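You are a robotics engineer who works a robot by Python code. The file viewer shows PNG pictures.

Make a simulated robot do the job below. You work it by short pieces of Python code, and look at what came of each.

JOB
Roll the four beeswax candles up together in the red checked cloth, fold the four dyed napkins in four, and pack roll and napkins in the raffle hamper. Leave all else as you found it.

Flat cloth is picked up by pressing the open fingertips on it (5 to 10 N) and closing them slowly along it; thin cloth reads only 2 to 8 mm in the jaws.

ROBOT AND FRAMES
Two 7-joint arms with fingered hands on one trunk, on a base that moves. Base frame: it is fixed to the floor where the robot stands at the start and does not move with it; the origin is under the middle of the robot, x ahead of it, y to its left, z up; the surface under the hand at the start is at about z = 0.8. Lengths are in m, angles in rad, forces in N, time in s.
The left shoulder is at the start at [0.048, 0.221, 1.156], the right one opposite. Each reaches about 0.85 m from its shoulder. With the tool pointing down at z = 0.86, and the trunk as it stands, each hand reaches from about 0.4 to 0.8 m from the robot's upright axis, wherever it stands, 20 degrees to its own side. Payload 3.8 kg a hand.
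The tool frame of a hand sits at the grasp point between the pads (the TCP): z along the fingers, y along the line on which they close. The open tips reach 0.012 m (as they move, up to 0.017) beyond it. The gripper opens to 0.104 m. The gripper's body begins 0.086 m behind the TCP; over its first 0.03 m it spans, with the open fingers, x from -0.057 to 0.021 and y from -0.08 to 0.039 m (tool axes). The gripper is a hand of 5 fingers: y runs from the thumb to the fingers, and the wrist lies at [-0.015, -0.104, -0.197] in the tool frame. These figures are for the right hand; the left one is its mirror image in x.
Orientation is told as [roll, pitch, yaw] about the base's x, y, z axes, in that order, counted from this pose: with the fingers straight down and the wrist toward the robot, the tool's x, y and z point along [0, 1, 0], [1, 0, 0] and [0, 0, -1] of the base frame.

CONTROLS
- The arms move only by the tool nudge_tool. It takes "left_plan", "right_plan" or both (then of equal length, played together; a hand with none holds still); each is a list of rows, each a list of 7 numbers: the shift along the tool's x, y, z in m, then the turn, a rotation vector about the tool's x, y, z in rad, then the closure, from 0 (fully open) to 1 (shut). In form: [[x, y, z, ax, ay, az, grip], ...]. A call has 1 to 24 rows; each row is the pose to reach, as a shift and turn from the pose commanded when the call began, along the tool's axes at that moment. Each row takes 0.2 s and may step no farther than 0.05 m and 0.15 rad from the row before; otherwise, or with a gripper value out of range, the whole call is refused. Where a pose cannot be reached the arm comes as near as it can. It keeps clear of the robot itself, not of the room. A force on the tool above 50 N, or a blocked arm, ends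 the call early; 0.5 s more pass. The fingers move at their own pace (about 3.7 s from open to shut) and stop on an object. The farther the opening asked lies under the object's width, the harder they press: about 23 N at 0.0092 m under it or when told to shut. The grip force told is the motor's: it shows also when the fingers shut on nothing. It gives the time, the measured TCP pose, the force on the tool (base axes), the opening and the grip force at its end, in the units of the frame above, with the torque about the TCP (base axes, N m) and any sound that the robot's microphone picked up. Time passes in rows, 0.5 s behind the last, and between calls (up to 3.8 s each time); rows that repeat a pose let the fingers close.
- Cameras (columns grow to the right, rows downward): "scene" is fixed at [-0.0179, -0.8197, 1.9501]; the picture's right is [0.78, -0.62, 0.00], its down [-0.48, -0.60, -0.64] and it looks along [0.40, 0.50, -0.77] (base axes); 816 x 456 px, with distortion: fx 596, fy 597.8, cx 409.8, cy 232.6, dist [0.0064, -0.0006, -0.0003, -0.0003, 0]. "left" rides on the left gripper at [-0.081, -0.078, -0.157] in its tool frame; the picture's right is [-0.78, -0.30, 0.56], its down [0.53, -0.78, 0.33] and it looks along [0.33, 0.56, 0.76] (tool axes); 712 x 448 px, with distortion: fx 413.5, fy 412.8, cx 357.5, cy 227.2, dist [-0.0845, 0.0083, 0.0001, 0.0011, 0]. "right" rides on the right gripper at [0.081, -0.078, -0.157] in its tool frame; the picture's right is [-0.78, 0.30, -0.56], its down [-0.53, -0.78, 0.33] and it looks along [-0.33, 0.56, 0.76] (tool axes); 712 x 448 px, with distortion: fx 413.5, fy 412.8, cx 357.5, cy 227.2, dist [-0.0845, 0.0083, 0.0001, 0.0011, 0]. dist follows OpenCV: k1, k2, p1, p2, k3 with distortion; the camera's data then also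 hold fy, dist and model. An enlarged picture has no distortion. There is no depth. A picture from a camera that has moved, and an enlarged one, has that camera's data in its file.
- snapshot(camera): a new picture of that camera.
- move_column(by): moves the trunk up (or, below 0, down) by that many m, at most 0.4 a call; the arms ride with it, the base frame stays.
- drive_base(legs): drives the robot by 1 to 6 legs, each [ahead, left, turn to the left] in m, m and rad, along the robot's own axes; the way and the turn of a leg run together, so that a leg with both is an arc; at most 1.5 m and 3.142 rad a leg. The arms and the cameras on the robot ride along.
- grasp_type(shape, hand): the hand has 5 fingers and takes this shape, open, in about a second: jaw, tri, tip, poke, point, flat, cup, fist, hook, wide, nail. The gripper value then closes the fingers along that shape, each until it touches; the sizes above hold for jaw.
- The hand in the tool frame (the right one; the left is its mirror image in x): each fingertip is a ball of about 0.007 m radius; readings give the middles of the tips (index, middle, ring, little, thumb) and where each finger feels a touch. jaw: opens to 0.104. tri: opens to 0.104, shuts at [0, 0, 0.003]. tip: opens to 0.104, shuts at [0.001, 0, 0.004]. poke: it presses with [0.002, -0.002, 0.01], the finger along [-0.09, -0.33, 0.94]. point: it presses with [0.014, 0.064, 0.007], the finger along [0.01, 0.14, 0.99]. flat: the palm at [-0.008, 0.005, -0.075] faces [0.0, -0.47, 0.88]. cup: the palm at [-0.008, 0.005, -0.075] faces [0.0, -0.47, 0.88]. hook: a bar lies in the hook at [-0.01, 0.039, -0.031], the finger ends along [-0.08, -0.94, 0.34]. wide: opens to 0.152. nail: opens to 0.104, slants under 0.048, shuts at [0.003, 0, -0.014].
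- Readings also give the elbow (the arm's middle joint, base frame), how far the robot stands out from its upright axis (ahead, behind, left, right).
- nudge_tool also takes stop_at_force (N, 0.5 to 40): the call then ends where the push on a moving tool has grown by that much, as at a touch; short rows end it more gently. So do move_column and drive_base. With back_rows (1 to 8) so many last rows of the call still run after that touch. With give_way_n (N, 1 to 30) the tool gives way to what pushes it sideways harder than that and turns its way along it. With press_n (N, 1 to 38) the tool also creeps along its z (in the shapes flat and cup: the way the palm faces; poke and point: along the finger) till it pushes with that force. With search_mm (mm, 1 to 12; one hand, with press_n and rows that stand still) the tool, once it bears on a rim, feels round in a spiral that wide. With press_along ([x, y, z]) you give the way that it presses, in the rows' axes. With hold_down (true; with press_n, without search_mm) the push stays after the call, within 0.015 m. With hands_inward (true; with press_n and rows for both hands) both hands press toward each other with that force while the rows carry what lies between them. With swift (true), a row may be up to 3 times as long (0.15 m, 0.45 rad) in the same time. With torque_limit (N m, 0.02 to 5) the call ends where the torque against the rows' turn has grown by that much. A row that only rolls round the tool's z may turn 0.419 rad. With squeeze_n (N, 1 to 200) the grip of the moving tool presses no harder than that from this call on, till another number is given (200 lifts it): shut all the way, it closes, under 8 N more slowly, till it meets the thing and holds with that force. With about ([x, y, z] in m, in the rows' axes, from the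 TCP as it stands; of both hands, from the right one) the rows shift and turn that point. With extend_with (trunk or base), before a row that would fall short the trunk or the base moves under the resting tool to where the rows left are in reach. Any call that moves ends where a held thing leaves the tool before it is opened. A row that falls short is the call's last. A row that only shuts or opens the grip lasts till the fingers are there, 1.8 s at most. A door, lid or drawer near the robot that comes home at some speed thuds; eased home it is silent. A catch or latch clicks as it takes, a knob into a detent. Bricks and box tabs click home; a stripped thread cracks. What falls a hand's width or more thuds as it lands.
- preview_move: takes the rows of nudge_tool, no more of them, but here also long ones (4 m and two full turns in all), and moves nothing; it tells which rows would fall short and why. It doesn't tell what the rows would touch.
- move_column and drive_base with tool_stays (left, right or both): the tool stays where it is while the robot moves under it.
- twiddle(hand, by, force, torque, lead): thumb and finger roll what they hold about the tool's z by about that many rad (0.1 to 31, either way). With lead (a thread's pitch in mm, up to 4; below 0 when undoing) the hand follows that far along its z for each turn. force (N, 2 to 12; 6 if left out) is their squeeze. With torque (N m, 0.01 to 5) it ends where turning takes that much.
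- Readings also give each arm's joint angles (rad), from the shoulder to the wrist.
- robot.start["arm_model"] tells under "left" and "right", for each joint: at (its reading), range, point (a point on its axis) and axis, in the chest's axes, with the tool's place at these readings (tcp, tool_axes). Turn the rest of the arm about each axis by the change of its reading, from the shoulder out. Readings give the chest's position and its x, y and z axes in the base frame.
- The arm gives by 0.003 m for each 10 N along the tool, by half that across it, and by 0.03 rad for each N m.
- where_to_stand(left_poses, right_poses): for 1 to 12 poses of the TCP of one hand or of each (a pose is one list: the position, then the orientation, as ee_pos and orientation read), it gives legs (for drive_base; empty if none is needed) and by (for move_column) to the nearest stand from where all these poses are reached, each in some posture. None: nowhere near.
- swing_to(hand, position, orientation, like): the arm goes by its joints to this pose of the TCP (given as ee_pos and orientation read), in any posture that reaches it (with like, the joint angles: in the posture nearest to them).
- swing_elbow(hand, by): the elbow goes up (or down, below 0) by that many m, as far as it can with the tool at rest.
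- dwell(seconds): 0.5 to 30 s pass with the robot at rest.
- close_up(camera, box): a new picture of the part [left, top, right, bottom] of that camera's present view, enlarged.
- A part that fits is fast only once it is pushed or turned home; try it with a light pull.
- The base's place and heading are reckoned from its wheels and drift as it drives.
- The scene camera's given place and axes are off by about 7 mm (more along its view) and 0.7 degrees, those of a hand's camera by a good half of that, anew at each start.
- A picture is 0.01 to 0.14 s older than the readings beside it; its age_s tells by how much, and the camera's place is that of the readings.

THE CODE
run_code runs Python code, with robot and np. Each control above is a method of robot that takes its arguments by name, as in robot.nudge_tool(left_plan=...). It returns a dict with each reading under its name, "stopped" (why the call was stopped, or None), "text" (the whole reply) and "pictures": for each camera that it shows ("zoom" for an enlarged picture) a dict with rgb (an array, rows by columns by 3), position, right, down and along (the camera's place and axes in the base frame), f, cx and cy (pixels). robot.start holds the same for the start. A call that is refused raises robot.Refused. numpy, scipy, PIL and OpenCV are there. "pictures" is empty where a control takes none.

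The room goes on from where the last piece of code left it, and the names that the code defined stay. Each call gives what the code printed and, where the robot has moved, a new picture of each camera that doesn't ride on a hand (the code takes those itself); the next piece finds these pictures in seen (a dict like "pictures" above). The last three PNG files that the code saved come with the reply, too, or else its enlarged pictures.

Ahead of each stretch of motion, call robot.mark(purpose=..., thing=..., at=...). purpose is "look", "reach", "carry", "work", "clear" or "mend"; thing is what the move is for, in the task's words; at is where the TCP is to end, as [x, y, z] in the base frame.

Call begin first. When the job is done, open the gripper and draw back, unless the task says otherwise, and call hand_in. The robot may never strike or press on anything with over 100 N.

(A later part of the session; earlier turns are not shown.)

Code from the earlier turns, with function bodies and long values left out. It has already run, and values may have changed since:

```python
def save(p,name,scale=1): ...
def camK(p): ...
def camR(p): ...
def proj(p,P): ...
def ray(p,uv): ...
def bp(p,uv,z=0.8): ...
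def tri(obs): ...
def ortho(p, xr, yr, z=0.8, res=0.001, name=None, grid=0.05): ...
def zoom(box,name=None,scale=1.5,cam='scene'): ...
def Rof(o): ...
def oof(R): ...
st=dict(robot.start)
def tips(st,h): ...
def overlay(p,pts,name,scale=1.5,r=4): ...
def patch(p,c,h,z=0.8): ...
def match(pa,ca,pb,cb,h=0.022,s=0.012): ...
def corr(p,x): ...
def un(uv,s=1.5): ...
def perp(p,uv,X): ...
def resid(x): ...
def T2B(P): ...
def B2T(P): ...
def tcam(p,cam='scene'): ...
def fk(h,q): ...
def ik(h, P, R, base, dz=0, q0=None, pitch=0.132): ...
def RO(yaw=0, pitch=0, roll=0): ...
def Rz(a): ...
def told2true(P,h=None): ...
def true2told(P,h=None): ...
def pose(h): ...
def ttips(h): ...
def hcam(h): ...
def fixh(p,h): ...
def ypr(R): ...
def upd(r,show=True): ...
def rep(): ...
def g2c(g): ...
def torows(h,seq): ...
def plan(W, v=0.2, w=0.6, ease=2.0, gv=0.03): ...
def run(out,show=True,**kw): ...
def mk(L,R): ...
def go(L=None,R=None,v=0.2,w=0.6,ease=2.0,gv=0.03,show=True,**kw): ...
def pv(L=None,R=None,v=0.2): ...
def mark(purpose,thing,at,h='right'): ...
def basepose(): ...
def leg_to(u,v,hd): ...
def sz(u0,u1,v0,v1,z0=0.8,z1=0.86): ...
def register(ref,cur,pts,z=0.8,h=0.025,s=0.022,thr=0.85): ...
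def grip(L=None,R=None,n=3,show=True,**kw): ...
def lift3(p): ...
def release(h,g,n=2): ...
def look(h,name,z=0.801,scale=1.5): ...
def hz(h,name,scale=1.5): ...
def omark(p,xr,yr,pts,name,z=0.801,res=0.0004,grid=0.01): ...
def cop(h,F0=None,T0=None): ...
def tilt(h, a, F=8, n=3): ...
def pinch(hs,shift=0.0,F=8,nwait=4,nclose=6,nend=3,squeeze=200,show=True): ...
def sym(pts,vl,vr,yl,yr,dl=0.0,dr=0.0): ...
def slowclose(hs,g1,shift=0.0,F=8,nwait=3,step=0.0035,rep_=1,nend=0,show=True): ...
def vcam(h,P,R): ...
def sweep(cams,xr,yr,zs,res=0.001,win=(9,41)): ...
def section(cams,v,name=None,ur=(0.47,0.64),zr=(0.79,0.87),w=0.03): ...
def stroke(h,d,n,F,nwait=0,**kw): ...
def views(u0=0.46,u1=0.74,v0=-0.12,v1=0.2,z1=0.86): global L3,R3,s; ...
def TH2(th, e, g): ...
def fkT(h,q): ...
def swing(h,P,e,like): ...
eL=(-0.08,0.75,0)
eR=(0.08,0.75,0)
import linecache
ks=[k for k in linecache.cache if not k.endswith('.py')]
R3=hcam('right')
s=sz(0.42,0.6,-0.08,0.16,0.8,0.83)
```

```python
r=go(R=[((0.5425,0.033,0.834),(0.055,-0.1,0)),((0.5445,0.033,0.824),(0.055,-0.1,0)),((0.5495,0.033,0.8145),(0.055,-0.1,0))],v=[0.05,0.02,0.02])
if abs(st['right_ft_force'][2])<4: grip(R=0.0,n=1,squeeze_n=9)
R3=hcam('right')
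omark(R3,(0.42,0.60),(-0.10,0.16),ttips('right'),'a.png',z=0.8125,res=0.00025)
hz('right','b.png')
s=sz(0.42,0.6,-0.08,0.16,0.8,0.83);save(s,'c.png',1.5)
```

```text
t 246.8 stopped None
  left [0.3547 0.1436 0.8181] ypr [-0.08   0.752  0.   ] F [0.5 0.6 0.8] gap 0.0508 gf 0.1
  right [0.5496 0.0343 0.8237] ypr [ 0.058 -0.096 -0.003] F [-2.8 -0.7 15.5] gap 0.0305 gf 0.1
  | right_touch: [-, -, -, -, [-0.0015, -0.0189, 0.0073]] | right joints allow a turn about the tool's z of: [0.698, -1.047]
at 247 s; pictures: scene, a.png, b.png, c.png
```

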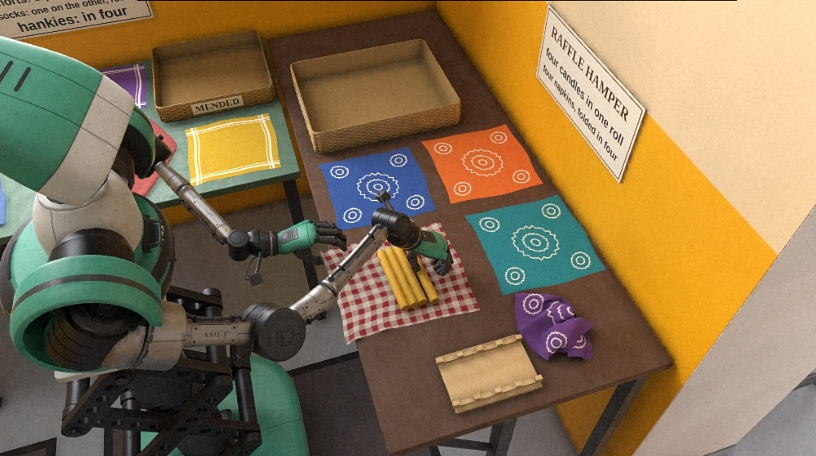

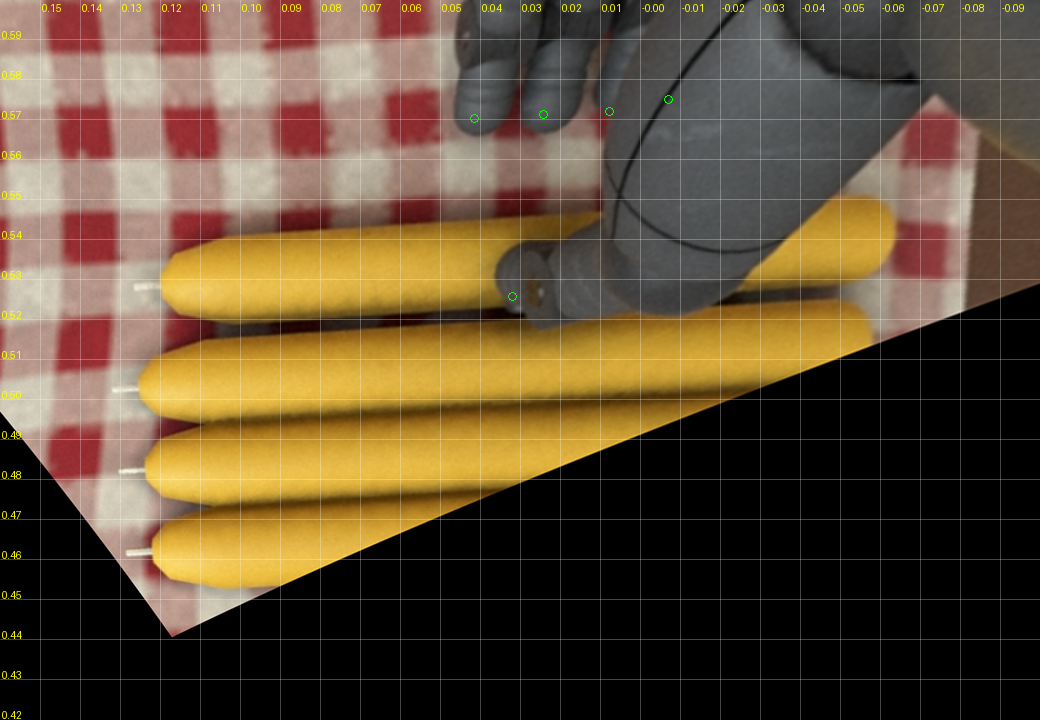

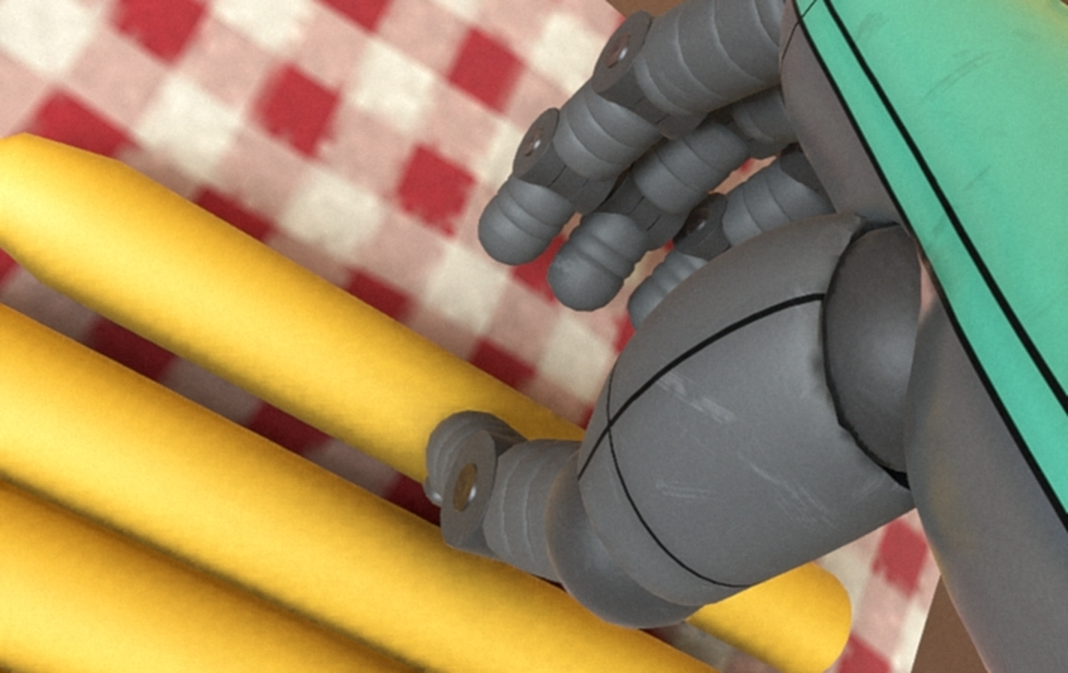

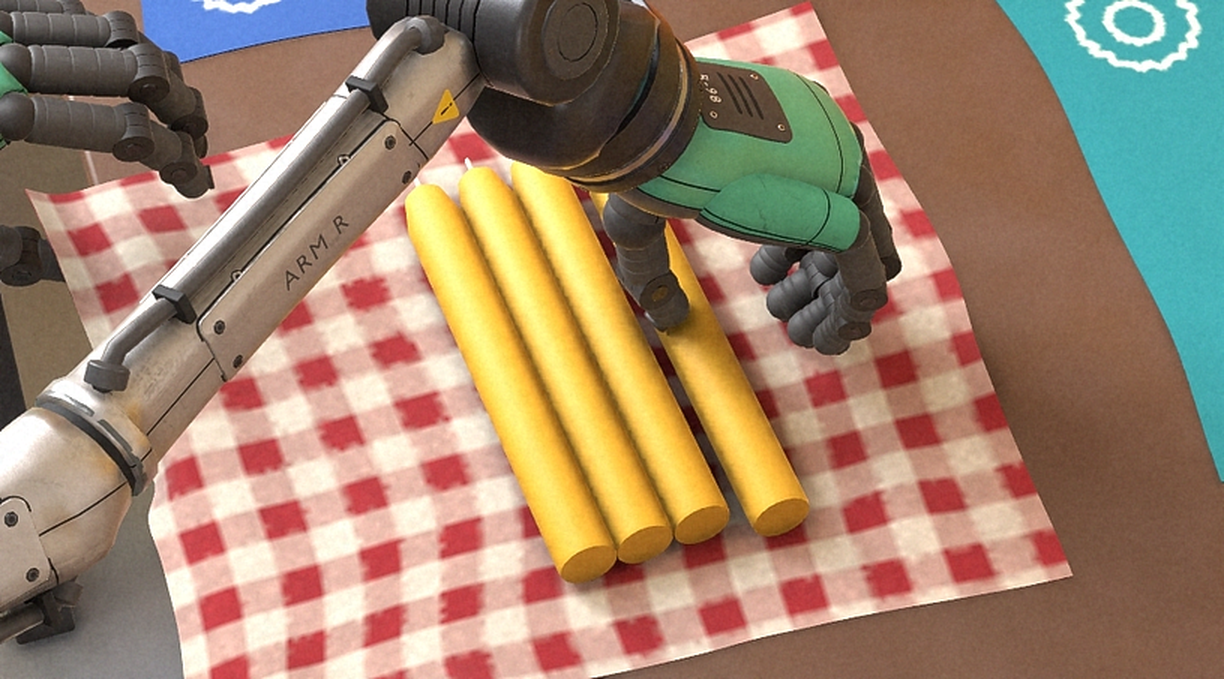

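```python
go(R=[((0.548,0.0343,0.8245),None,None)],v=0.05,show=True)
stroke('right',(0.023,0,0.005),8,2.5,nwait=1)
R3=hcam('right')
omark(R3,(0.42,0.60),(-0.10,0.16),ttips('right'),'a.png',z=0.8125,res=0.00025)
hz('right','b.png')
s=sz(0.42,0.6,-0.08,0.16,0.8,0.83);save(s,'c.png',1.5)
```

```text
t 247.6 stopped None
  left [0.3543 0.1432 0.819 ] ypr [-0.08  0.75 -0.  ] F [0.3 0.6 0.7] gap 0.0508 gf 0.0
  right [0.5489 0.0333 0.8242] ypr [ 0.059 -0.094 -0.004] F [-1.3 -1.3 14.8] gap 0.0262 gf 0.0
  | right_touch: [-, -, -, -, [0.0002, -0.0145, 0.0068]] | right joints allow a turn about the tool's z of: [0.698, -1.047]
t 250.1 stopped None
  left [0.3559 0.1434 0.8185] ypr [-0.08   0.749 -0.   ] F [0.2 0.6 0.6] gap 0.0508 gf 0.0
  right [0.5712 0.0324 0.8176] ypr [ 0.058 -0.096 -0.005] F [-0.4  0.1 -0.1] gap 0.0283 gf 0.1
  | right joints allow a turn about the tool's z of: [0.524, -0.698]
at 250 s; pictures: scene, a.png, b.png, c.png
```

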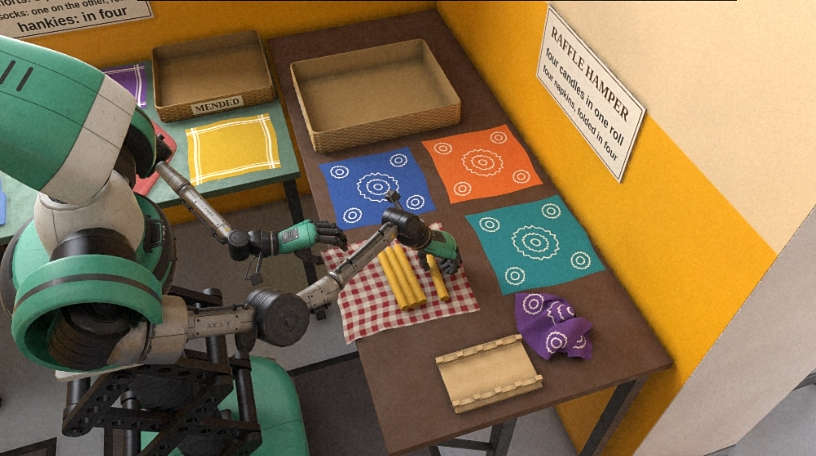

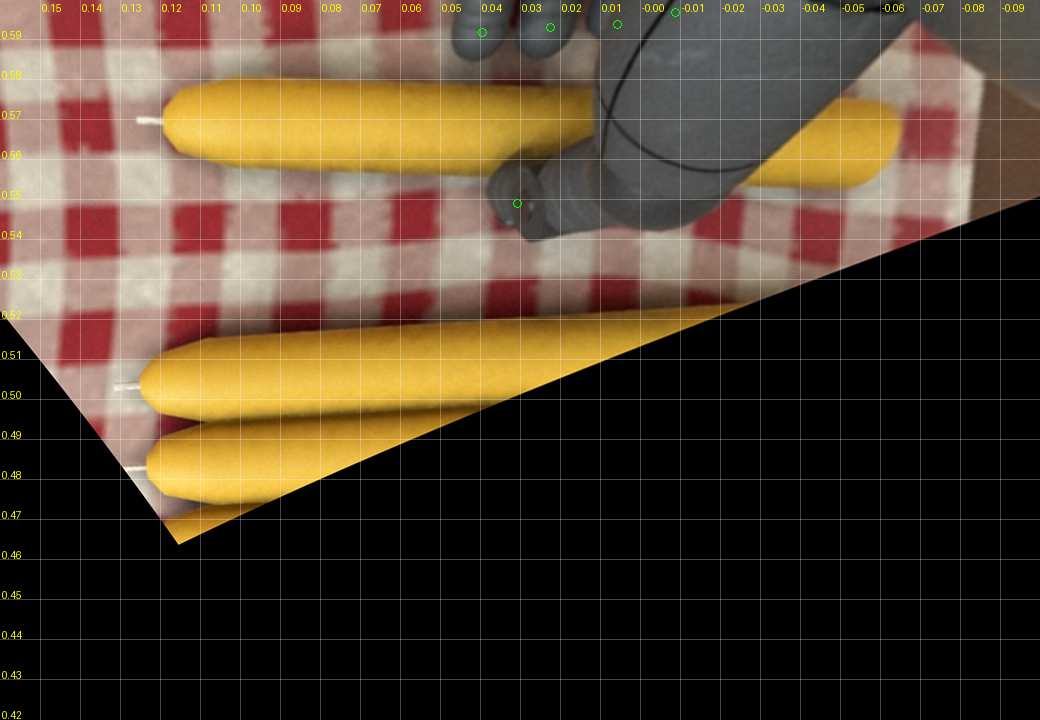

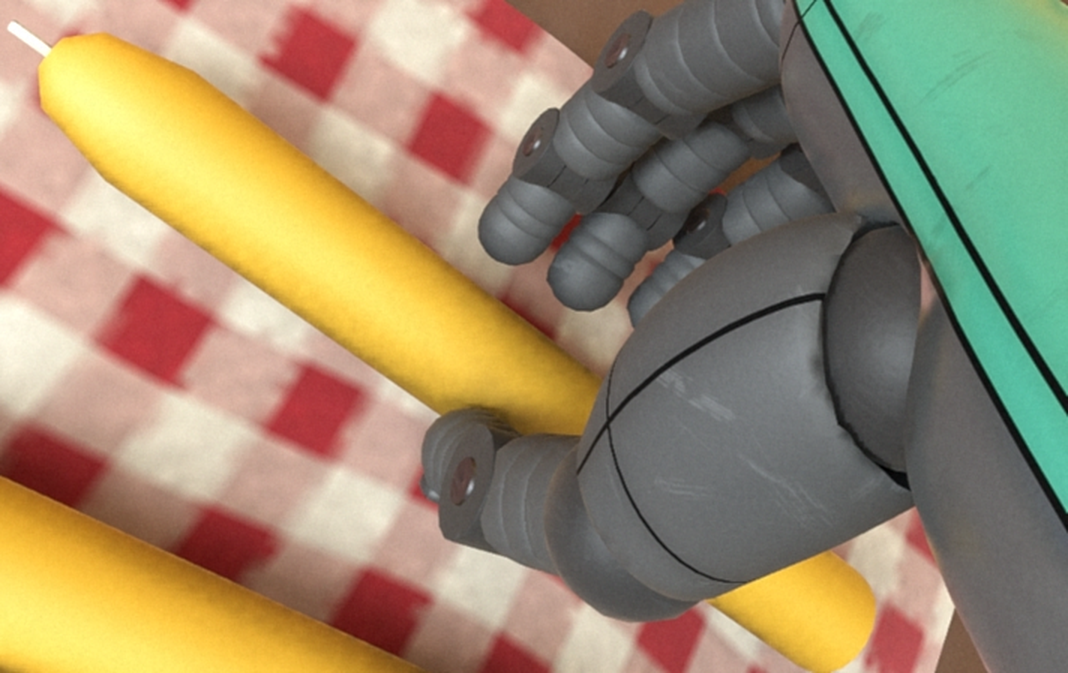

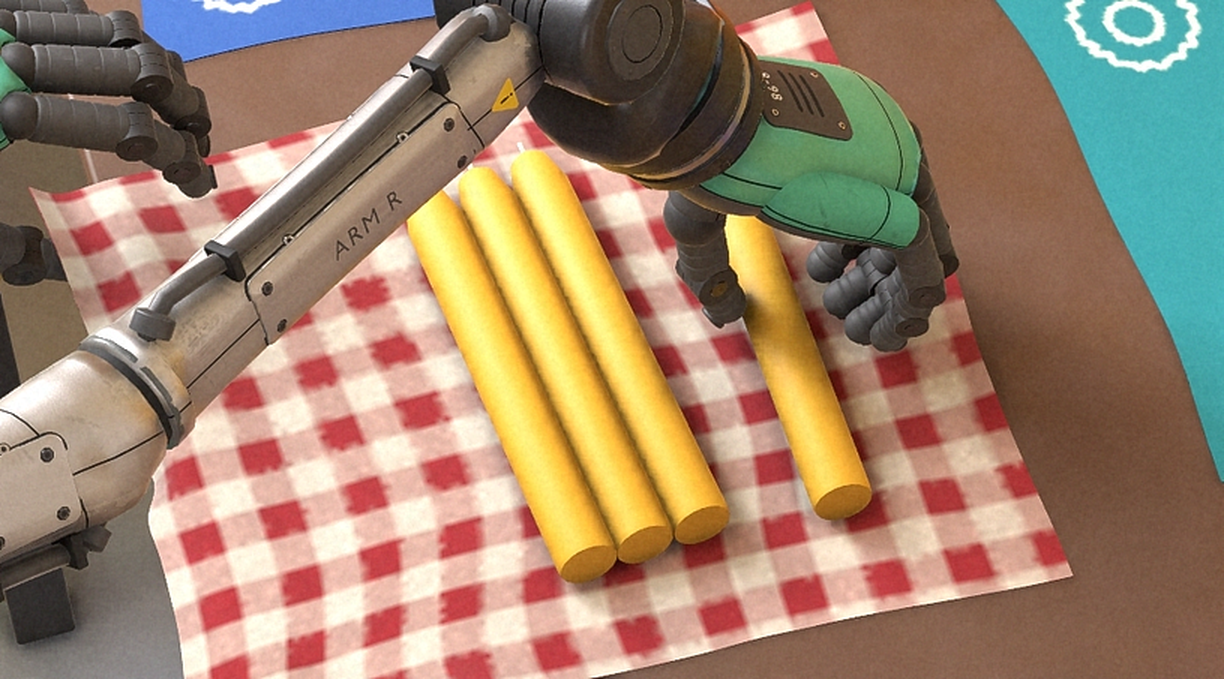

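```python
go(R=[((0.569,0.0325,0.8143),(0.01,-0.06,0))],v=0.03,show=False)
grip(R=0.0,n=1,squeeze_n=9)
if st['right_finger_gap']>0.014:
    go(R=[((0.567,0.0325,0.835),(0.02,-0.05,0)),((0.53,0.0325,0.853),(0.05,-0.02,0)),((0.478,0.0335,0.845),(0.07,0,0))],v=0.07)
print(st['right_fingertips'],st.get('right_touch'))
R3=hcam('right')
omark(R3,(0.42,0.60),(-0.10,0.16),ttips('right'),'a.png',z=0.8125,res=0.00025)
omark(R3,(0.42,0.60),(-0.10,0.16),ttips('right'),'b.png',z=0.843,res=0.00025)
s=sz(0.42,0.6,-0.08,0.16,0.8,0.83);save(s,'c.png',1.5)
```

```text
t 252.2 stopped None
  left [0.3559 0.1434 0.8184] ypr [-0.08   0.749 -0.   ] F [0.4 0.7 0.6] gap 0.0508 gf 0.0
  right [0.5686 0.0323 0.8141] ypr [ 0.009 -0.059  0.   ] F [-0.1  0.2  0. ] gap 0.02 gf 9.1
  | left_mean force: [0.55, 0.54, 0.57] | right_mean force: [0.0, 0.11, 0.1] | right_touch: [[0.0068, 0.0112, 0.0046], [-0.0117, 0.0094, 0.0041], [-0.0267, 0.0074, 0.0015], -, [0.0011, -0.0114, 0.0022]] | right joints allow a turn about the tool's z of: [0.524, -0.873]
t 254.7 stopped None
  left [0.3559 0.1434 0.8184] ypr [-0.08   0.749 -0.   ] F [0.4 0.8 0.5] gap 0.0508 gf 0.1
  right [0.478  0.0334 0.8448] ypr [ 0.063 -0.004 -0.   ] F [-0.1  0.2 -0.6] gap 0.0182 gf 8.8
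  | right_touch: [[0.0064, 0.0106, 0.0041], [-0.0114, 0.009, 0.004], [-0.028, 0.0073, 0.0026], -, [0.0001, -0.0117, 0.0031]] | right joints allow a turn about the tool's z of: [1.396, -1.92]
[[0.0056, 0.0161, 0.0039], [-0.0112, 0.0147, 0.0041], [-0.0277, 0.0114, -0.0011], [-0.043, 0.0135, -0.0122], [0.0013, -0.0158, 0.0027]] [[0.0064, 0.0106, 0.0041], [-0.0114, 0.009, 0.004], [-0.028, 0.0073, 0.0026], None, [0.0001, -0.0117, 0.0031]]
at 255 s; pictures: scene, a.png, b.png, c.png
```

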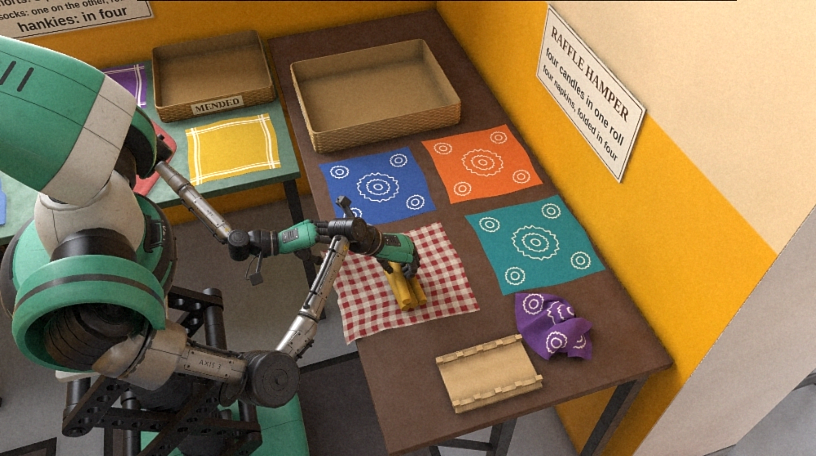

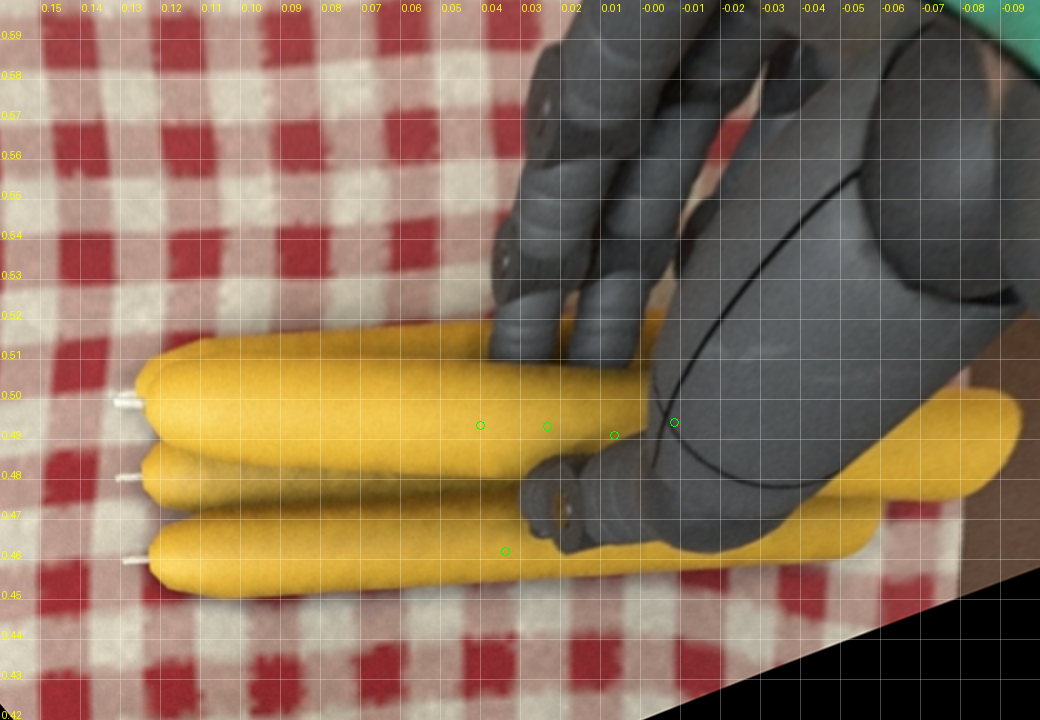

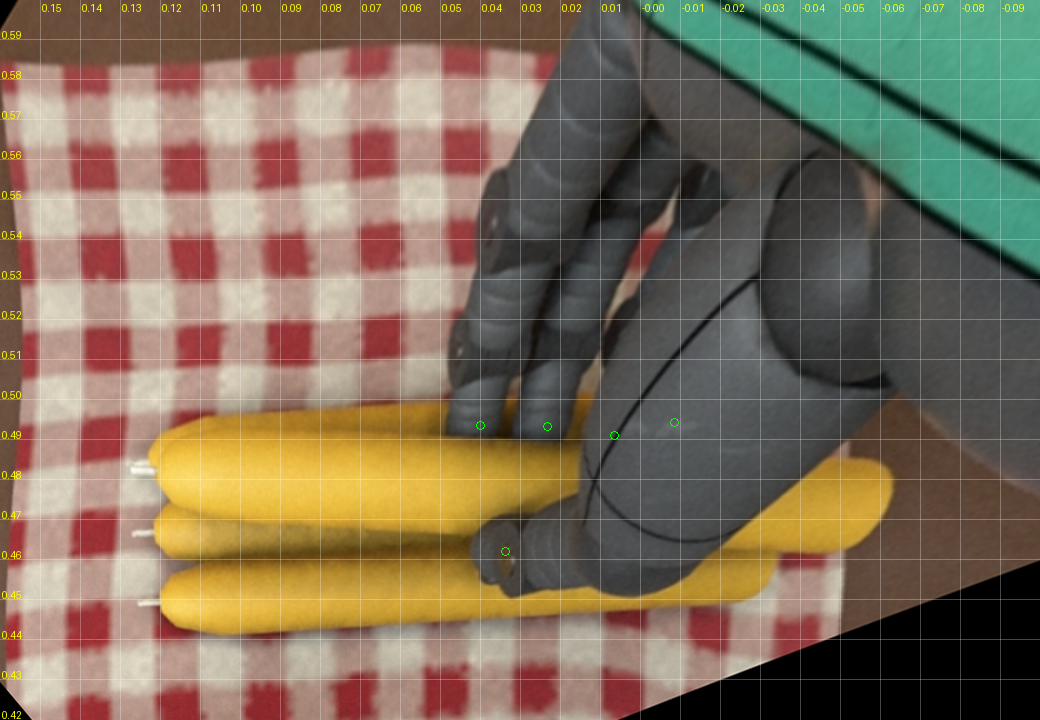

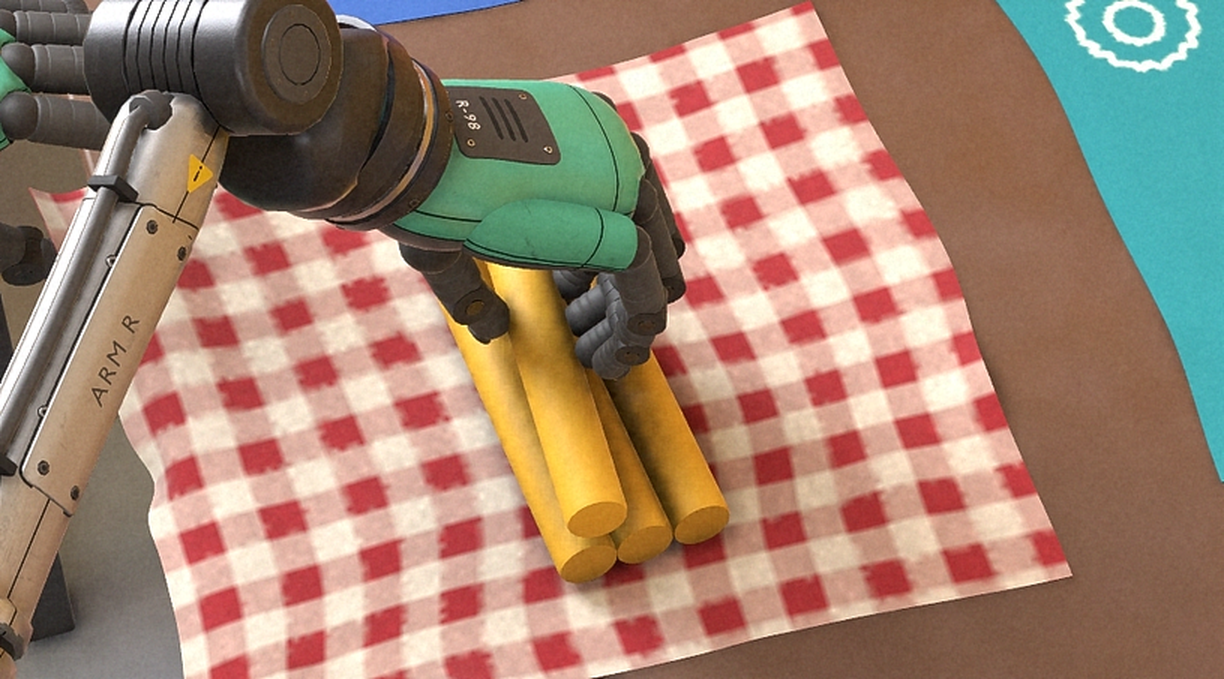

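```python
go(R=[((0.4755,0.0345,0.840),(0.162,0,0)),((0.4752,0.0345,0.8338),(0.163,0,0))],v=0.02,w=0.3)
release('right',0.028,1)
mark('reach','near edge of the red checked cloth',TH2((0.332,-0.075,0.792),eR,0.05))
go(R=[((0.475,0.034,0.858),(0.15,0.02),0.028),((0.41,-0.03,0.875),(0.1,0.35),0.04),((0.33,-0.072,0.84),(0.08,0.7),0.05),(TH2((0.303,-0.076,0.785),eR,0.05),eR,0.052),(TH2((0.306,-0.076,0.774),eR,0.05),eR,0.052)],v=[0.07,0.18,0.18,0.12,0.06])
views(0.26,0.6,-0.14,0.22)
```

```text
t 256.1 stopped None
  left [0.3559 0.1434 0.8184] ypr [-0.08   0.749 -0.   ] F [0.5 0.7 0.4] gap 0.0508 gf 0.0
  right [0.4757 0.0353 0.834 ] ypr [0.164 0.005 0.005] F [-0.3  0.1 -0.3] gap 0.018 gf 8.9
  | right_touch: [[0.0072, 0.0115, 0.0037], [-0.011, 0.0079, 0.0042], [-0.0269, 0.0072, 0.0015], -, [0.0003, -0.0107, 0.003]] | right joints allow a turn about the tool's z of: [1.396, -1.92]
t 260.0 stopped None
  left [0.3558 0.1433 0.8185] ypr [-0.08   0.749 -0.   ] F [0.5 0.8 0.6] gap 0.0508 gf 0.2
  right [ 0.328  -0.0756  0.7989] ypr [ 0.093  0.751 -0.011] F [-0.2  0.2 -0.5] gap 0.051 gf 0.1
  | right joints allow a turn about the tool's z of: [1.92, -5.411]
at 260 s; pictures: scene, a.png, b.png, c.png
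```

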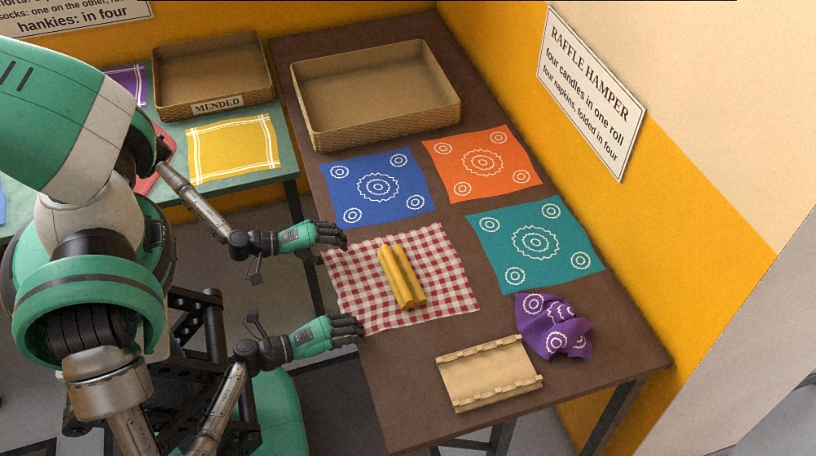

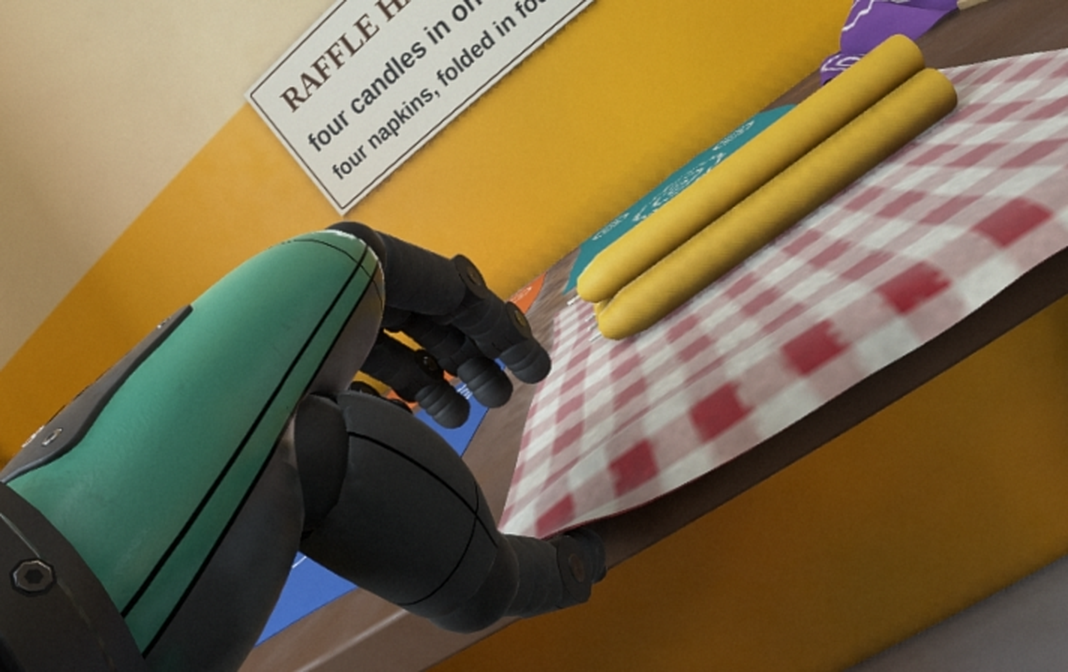

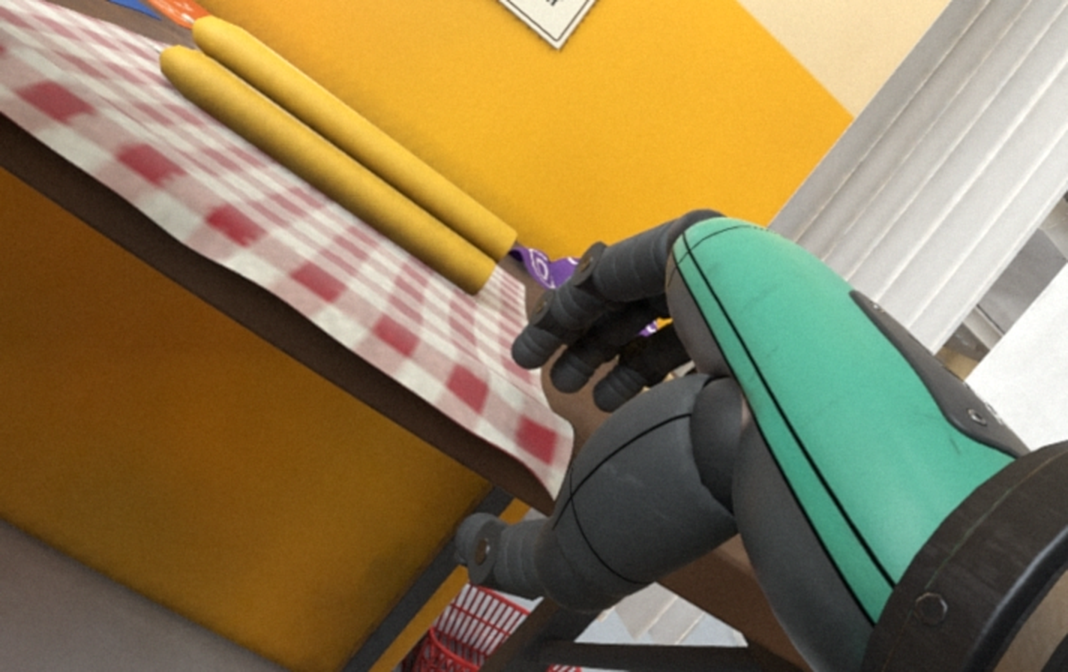

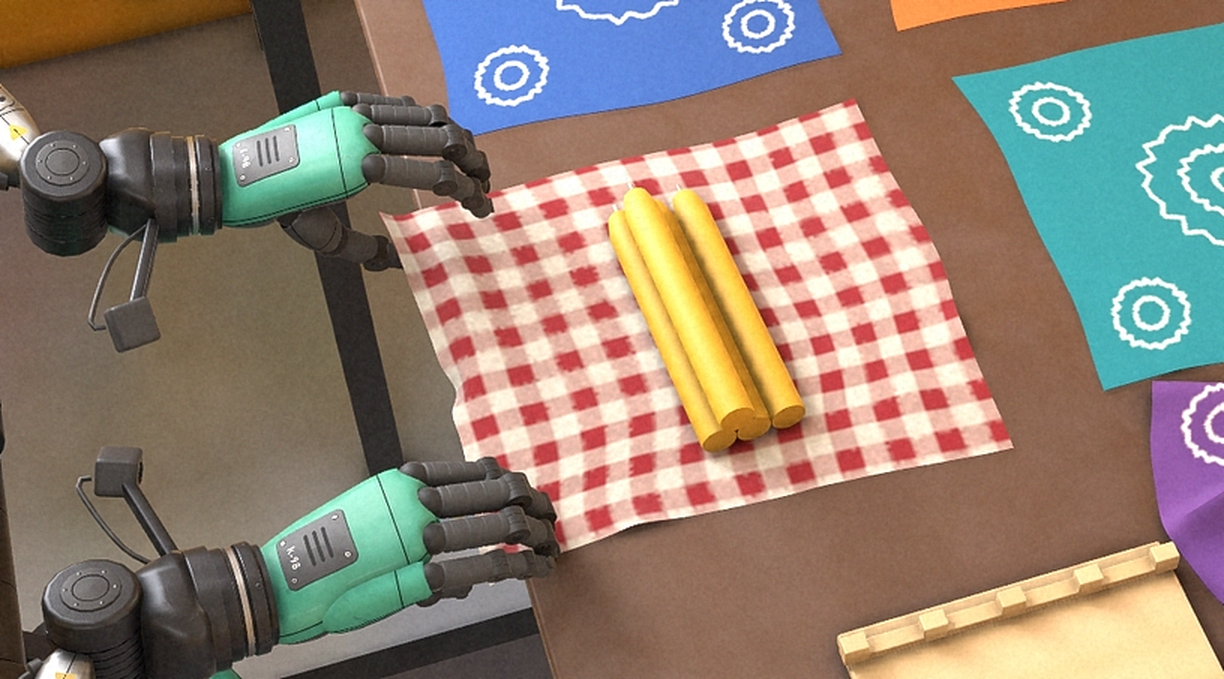

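```python
tL=(0.3345,0.145);tR=(0.332,-0.076)
def cl(t,z,e,g): return (TH2((*t,z),e,g),e,g)
go(L=[cl(tL,0.7935,eL,0.05),cl(tL,0.795,eL,0.05),cl(tL,0.803,eL,0.035),cl(tL,0.805,eL,0.018),cl(tL,0.806,eL,0.0)],
   R=[cl((0.329,-0.076),0.775,eR,0.052),cl(tR,0.793,eR,0.05),cl(tR,0.802,eR,0.035),cl(tR,0.804,eR,0.018),cl(tR,0.805,eR,0.0)],v=0.06,gv=0.022,squeeze_n=200,show=False)
grip(L=0,R=0,n=2)
print(st.get('left_touch'),st.get('right_touch'))
hz('left','a.png');hz('right','b.png');s=sz(0.26,0.6,-0.14,0.22);save(s,'c.png',1.5)
```

```text
t 264.9 stopped None
  left [0.3383 0.1449 0.8137] ypr [-0.08   0.752  0.   ] F [1.6 0.6 3.2] gap 0.0 gf 23.0
  right [ 0.3363 -0.0755  0.8125] ypr [0.07  0.747 0.01 ] F [ 0.1  0.5 -0.4] gap 0.0013 gf 23.5
  | left_mean force: [1.64, 0.08, 3.16] | right_mean force: [0.42, 0.33, -0.41] | left joints allow a turn about the tool's z of: [2.094, -1.92] | right joints allow a turn about the tool's z of: [1.92, -5.411]
[None, None, None, None, [-0.0032, -0.0193, 0.0121]] [[0.0072, 0.0115, 0.0037], [-0.011, 0.0079, 0.0042], [-0.0269, 0.0072, 0.0015], None, [0.0003, -0.0107, 0.003]]
at 265 s; pictures: scene, a.png, b.png, c.png
```

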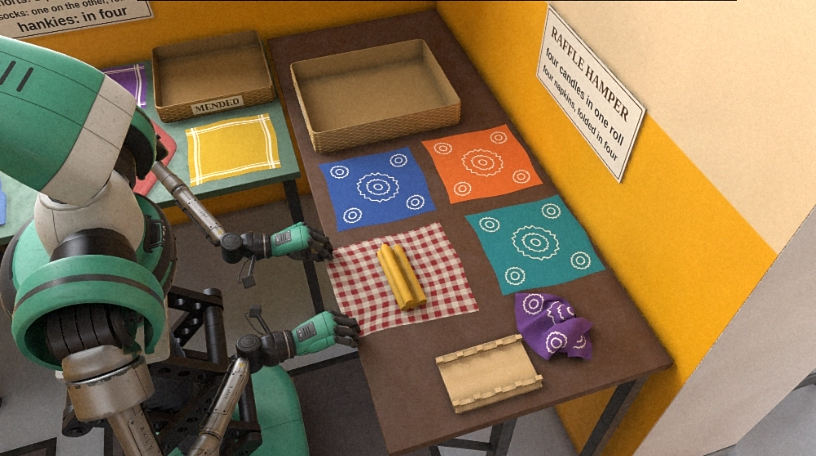

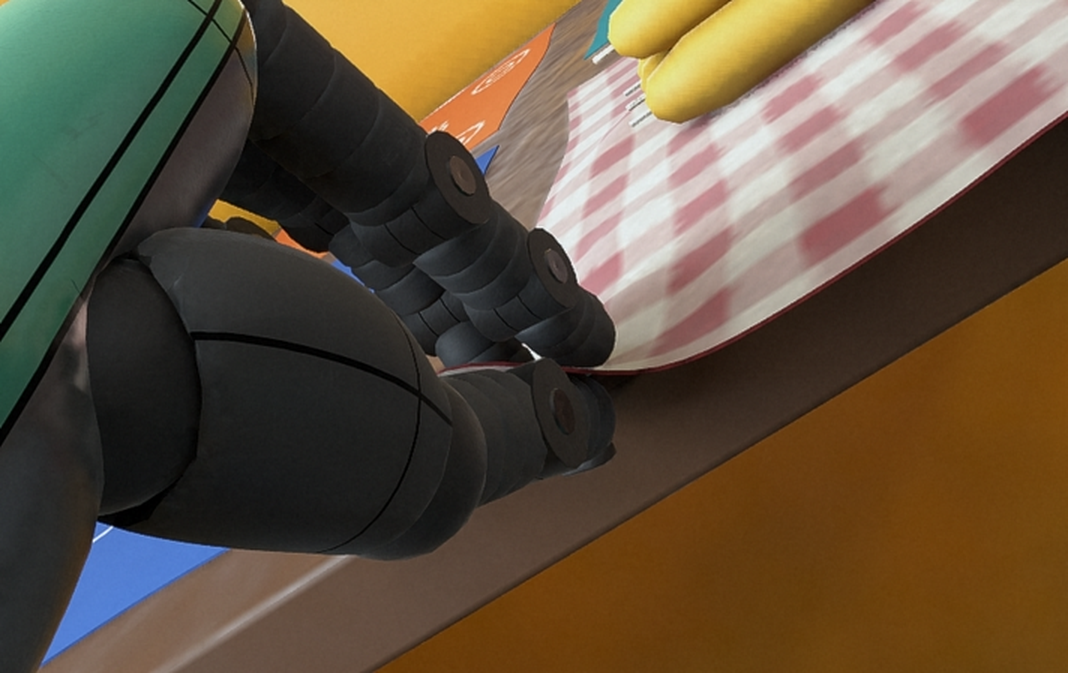

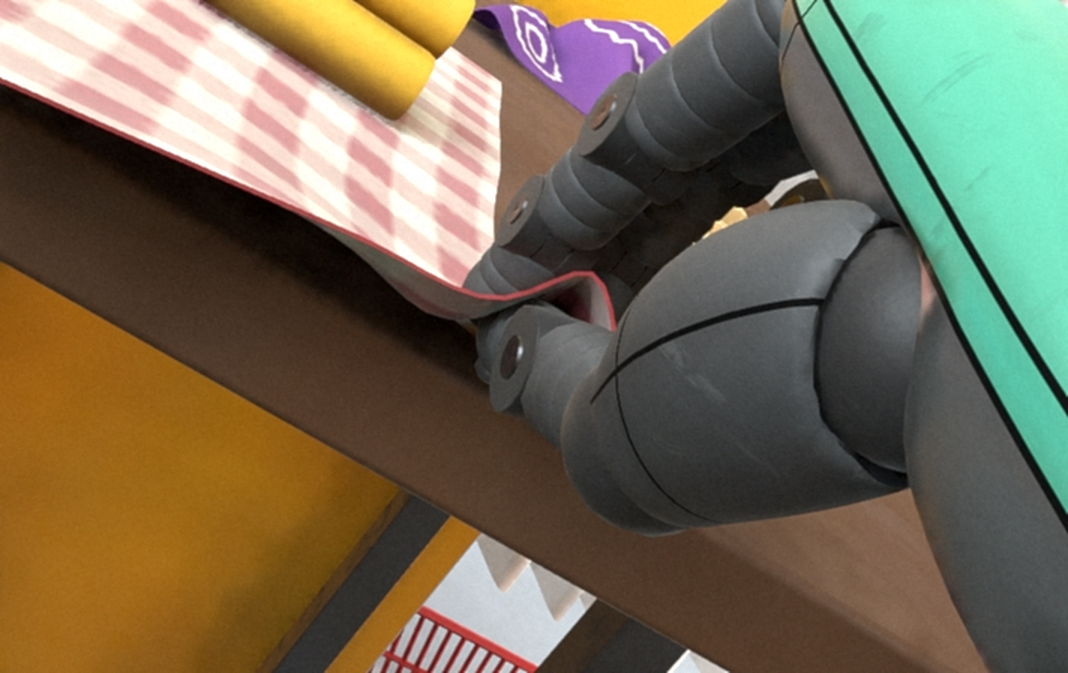

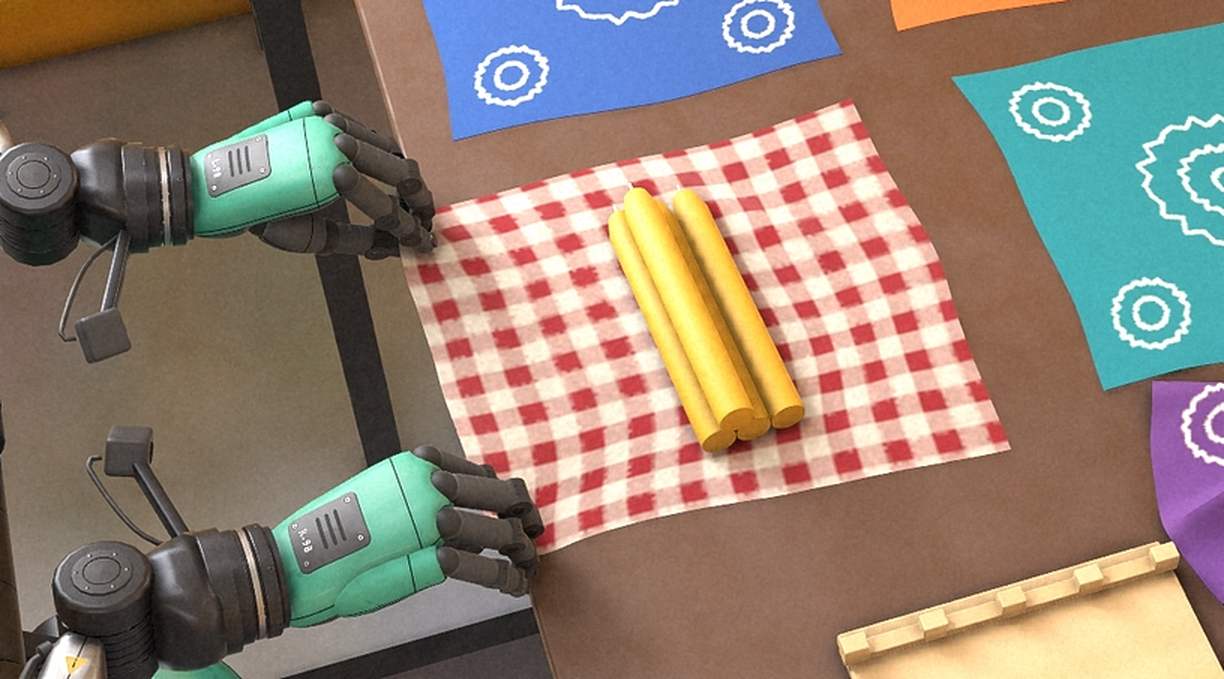

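```python
def invol(C,Lf,th,r=0.0118):
    # C: candle centres (u,z) in wrap order; the cloth starts under C[0] heading to -u and wraps clockwise; th: heading of the free part
    used=0;a=np.pi;i=0
    while i+1<len(C):
        d=np.array(C[i+1])-C[i];an=np.arctan2(d[1],d[0])
        if th>an: break
        used+=r*(a-an)+np.linalg.norm(d);a=an;i+=1
    used+=r*(a-th)
    T=np.array(C[i])+r*np.array([-np.sin(th),np.cos(th)])
    return T+(Lf-used)*np.array([np.cos(th),np.sin(th)])
C=[(0,0.8128),(0.0105,0.831),(0.044,0.8128)]
ths=np.radians([165,140,115,90,65,40,15]);pit=[0.72,0.58,0.33,0.05,-0.22,-0.4,-0.5];sl=[0.004,0.006,0.006,0.006,0.006,0.007,0.008]
WL=[];WR=[]
for th,pt,k in zip(ths,pit,sl):
    for W,u0,Lf,v0,yw in((WL,0.460,0.120,0.1445,-0.08),(WR,0.4705,0.1325,-0.0752,0.08)):
        q=invol(C,Lf-k,th);e=(yw,pt,0);fr=(q[0]+Lf)/0.19
        P=np.array([u0+q[0],v0+0.006*fr,q[1]+0.001])-RO(*e)@[0,0,0.003];W.append((P,e,0.0))
print(np.round([w[0] for w in WL],3),np.round([w[0] for w in WR],3))
mark('work','red checked cloth over the candles',(0.549,-0.069,0.826))
pv(WL,WR,0.09)
go(WL,WR,v=0.09,w=0.5)
views(0.36,0.66,-0.14,0.22,0.9)
```

```text
[[0.346 0.145 0.834]
 [0.37  0.146 0.875]
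 [0.406 0.147 0.903]
 [0.448 0.148 0.912]
 [0.488 0.149 0.904]
 [0.512 0.15  0.884]
 [0.524 0.15  0.861]] [[ 0.344 -0.075  0.837]
 [ 0.371 -0.074  0.883]
 [ 0.411 -0.073  0.914]
 [ 0.459 -0.071  0.925]
 [ 0.504 -0.07   0.915]
 [ 0.533 -0.069  0.892]
 [ 0.547 -0.069  0.864]]
18 rows; every row is in reach
left fingertips at the last pose, as now bent (base frame): [[0.546, -0.044, 0.854], [0.552, -0.029, 0.855], [0.558, -0.012, 0.859], [0.572, -0.002, 0.87], [0.538, -0.034, 0.861]]
right fingertips at the last pose, as now bent (base frame): [[0.496, -0.25, 0.854], [0.492, -0.264, 0.855], [0.485, -0.279, 0.861], [0.488, -0.296, 0.87], [0.49, -0.253, 0.861]]
t 268.9 stopped None
  left [0.5234 0.15   0.8598] ypr [-0.082 -0.503  0.003] F [ 0.3 -0.2  0.6] gap 0.0 gf 23.2
  right [ 0.5462 -0.0671  0.8648] ypr [ 0.081 -0.497  0.002] F [-0.5  1.1  0. ] gap 0.0015 gf 23.0
  | left joints allow a turn about the tool's z of: [0.698, -0.873] | right joints allow a turn about the tool's z of: [0.349, -0.349]
at 269 s; pictures: scene, a.png, b.png, c.png
```

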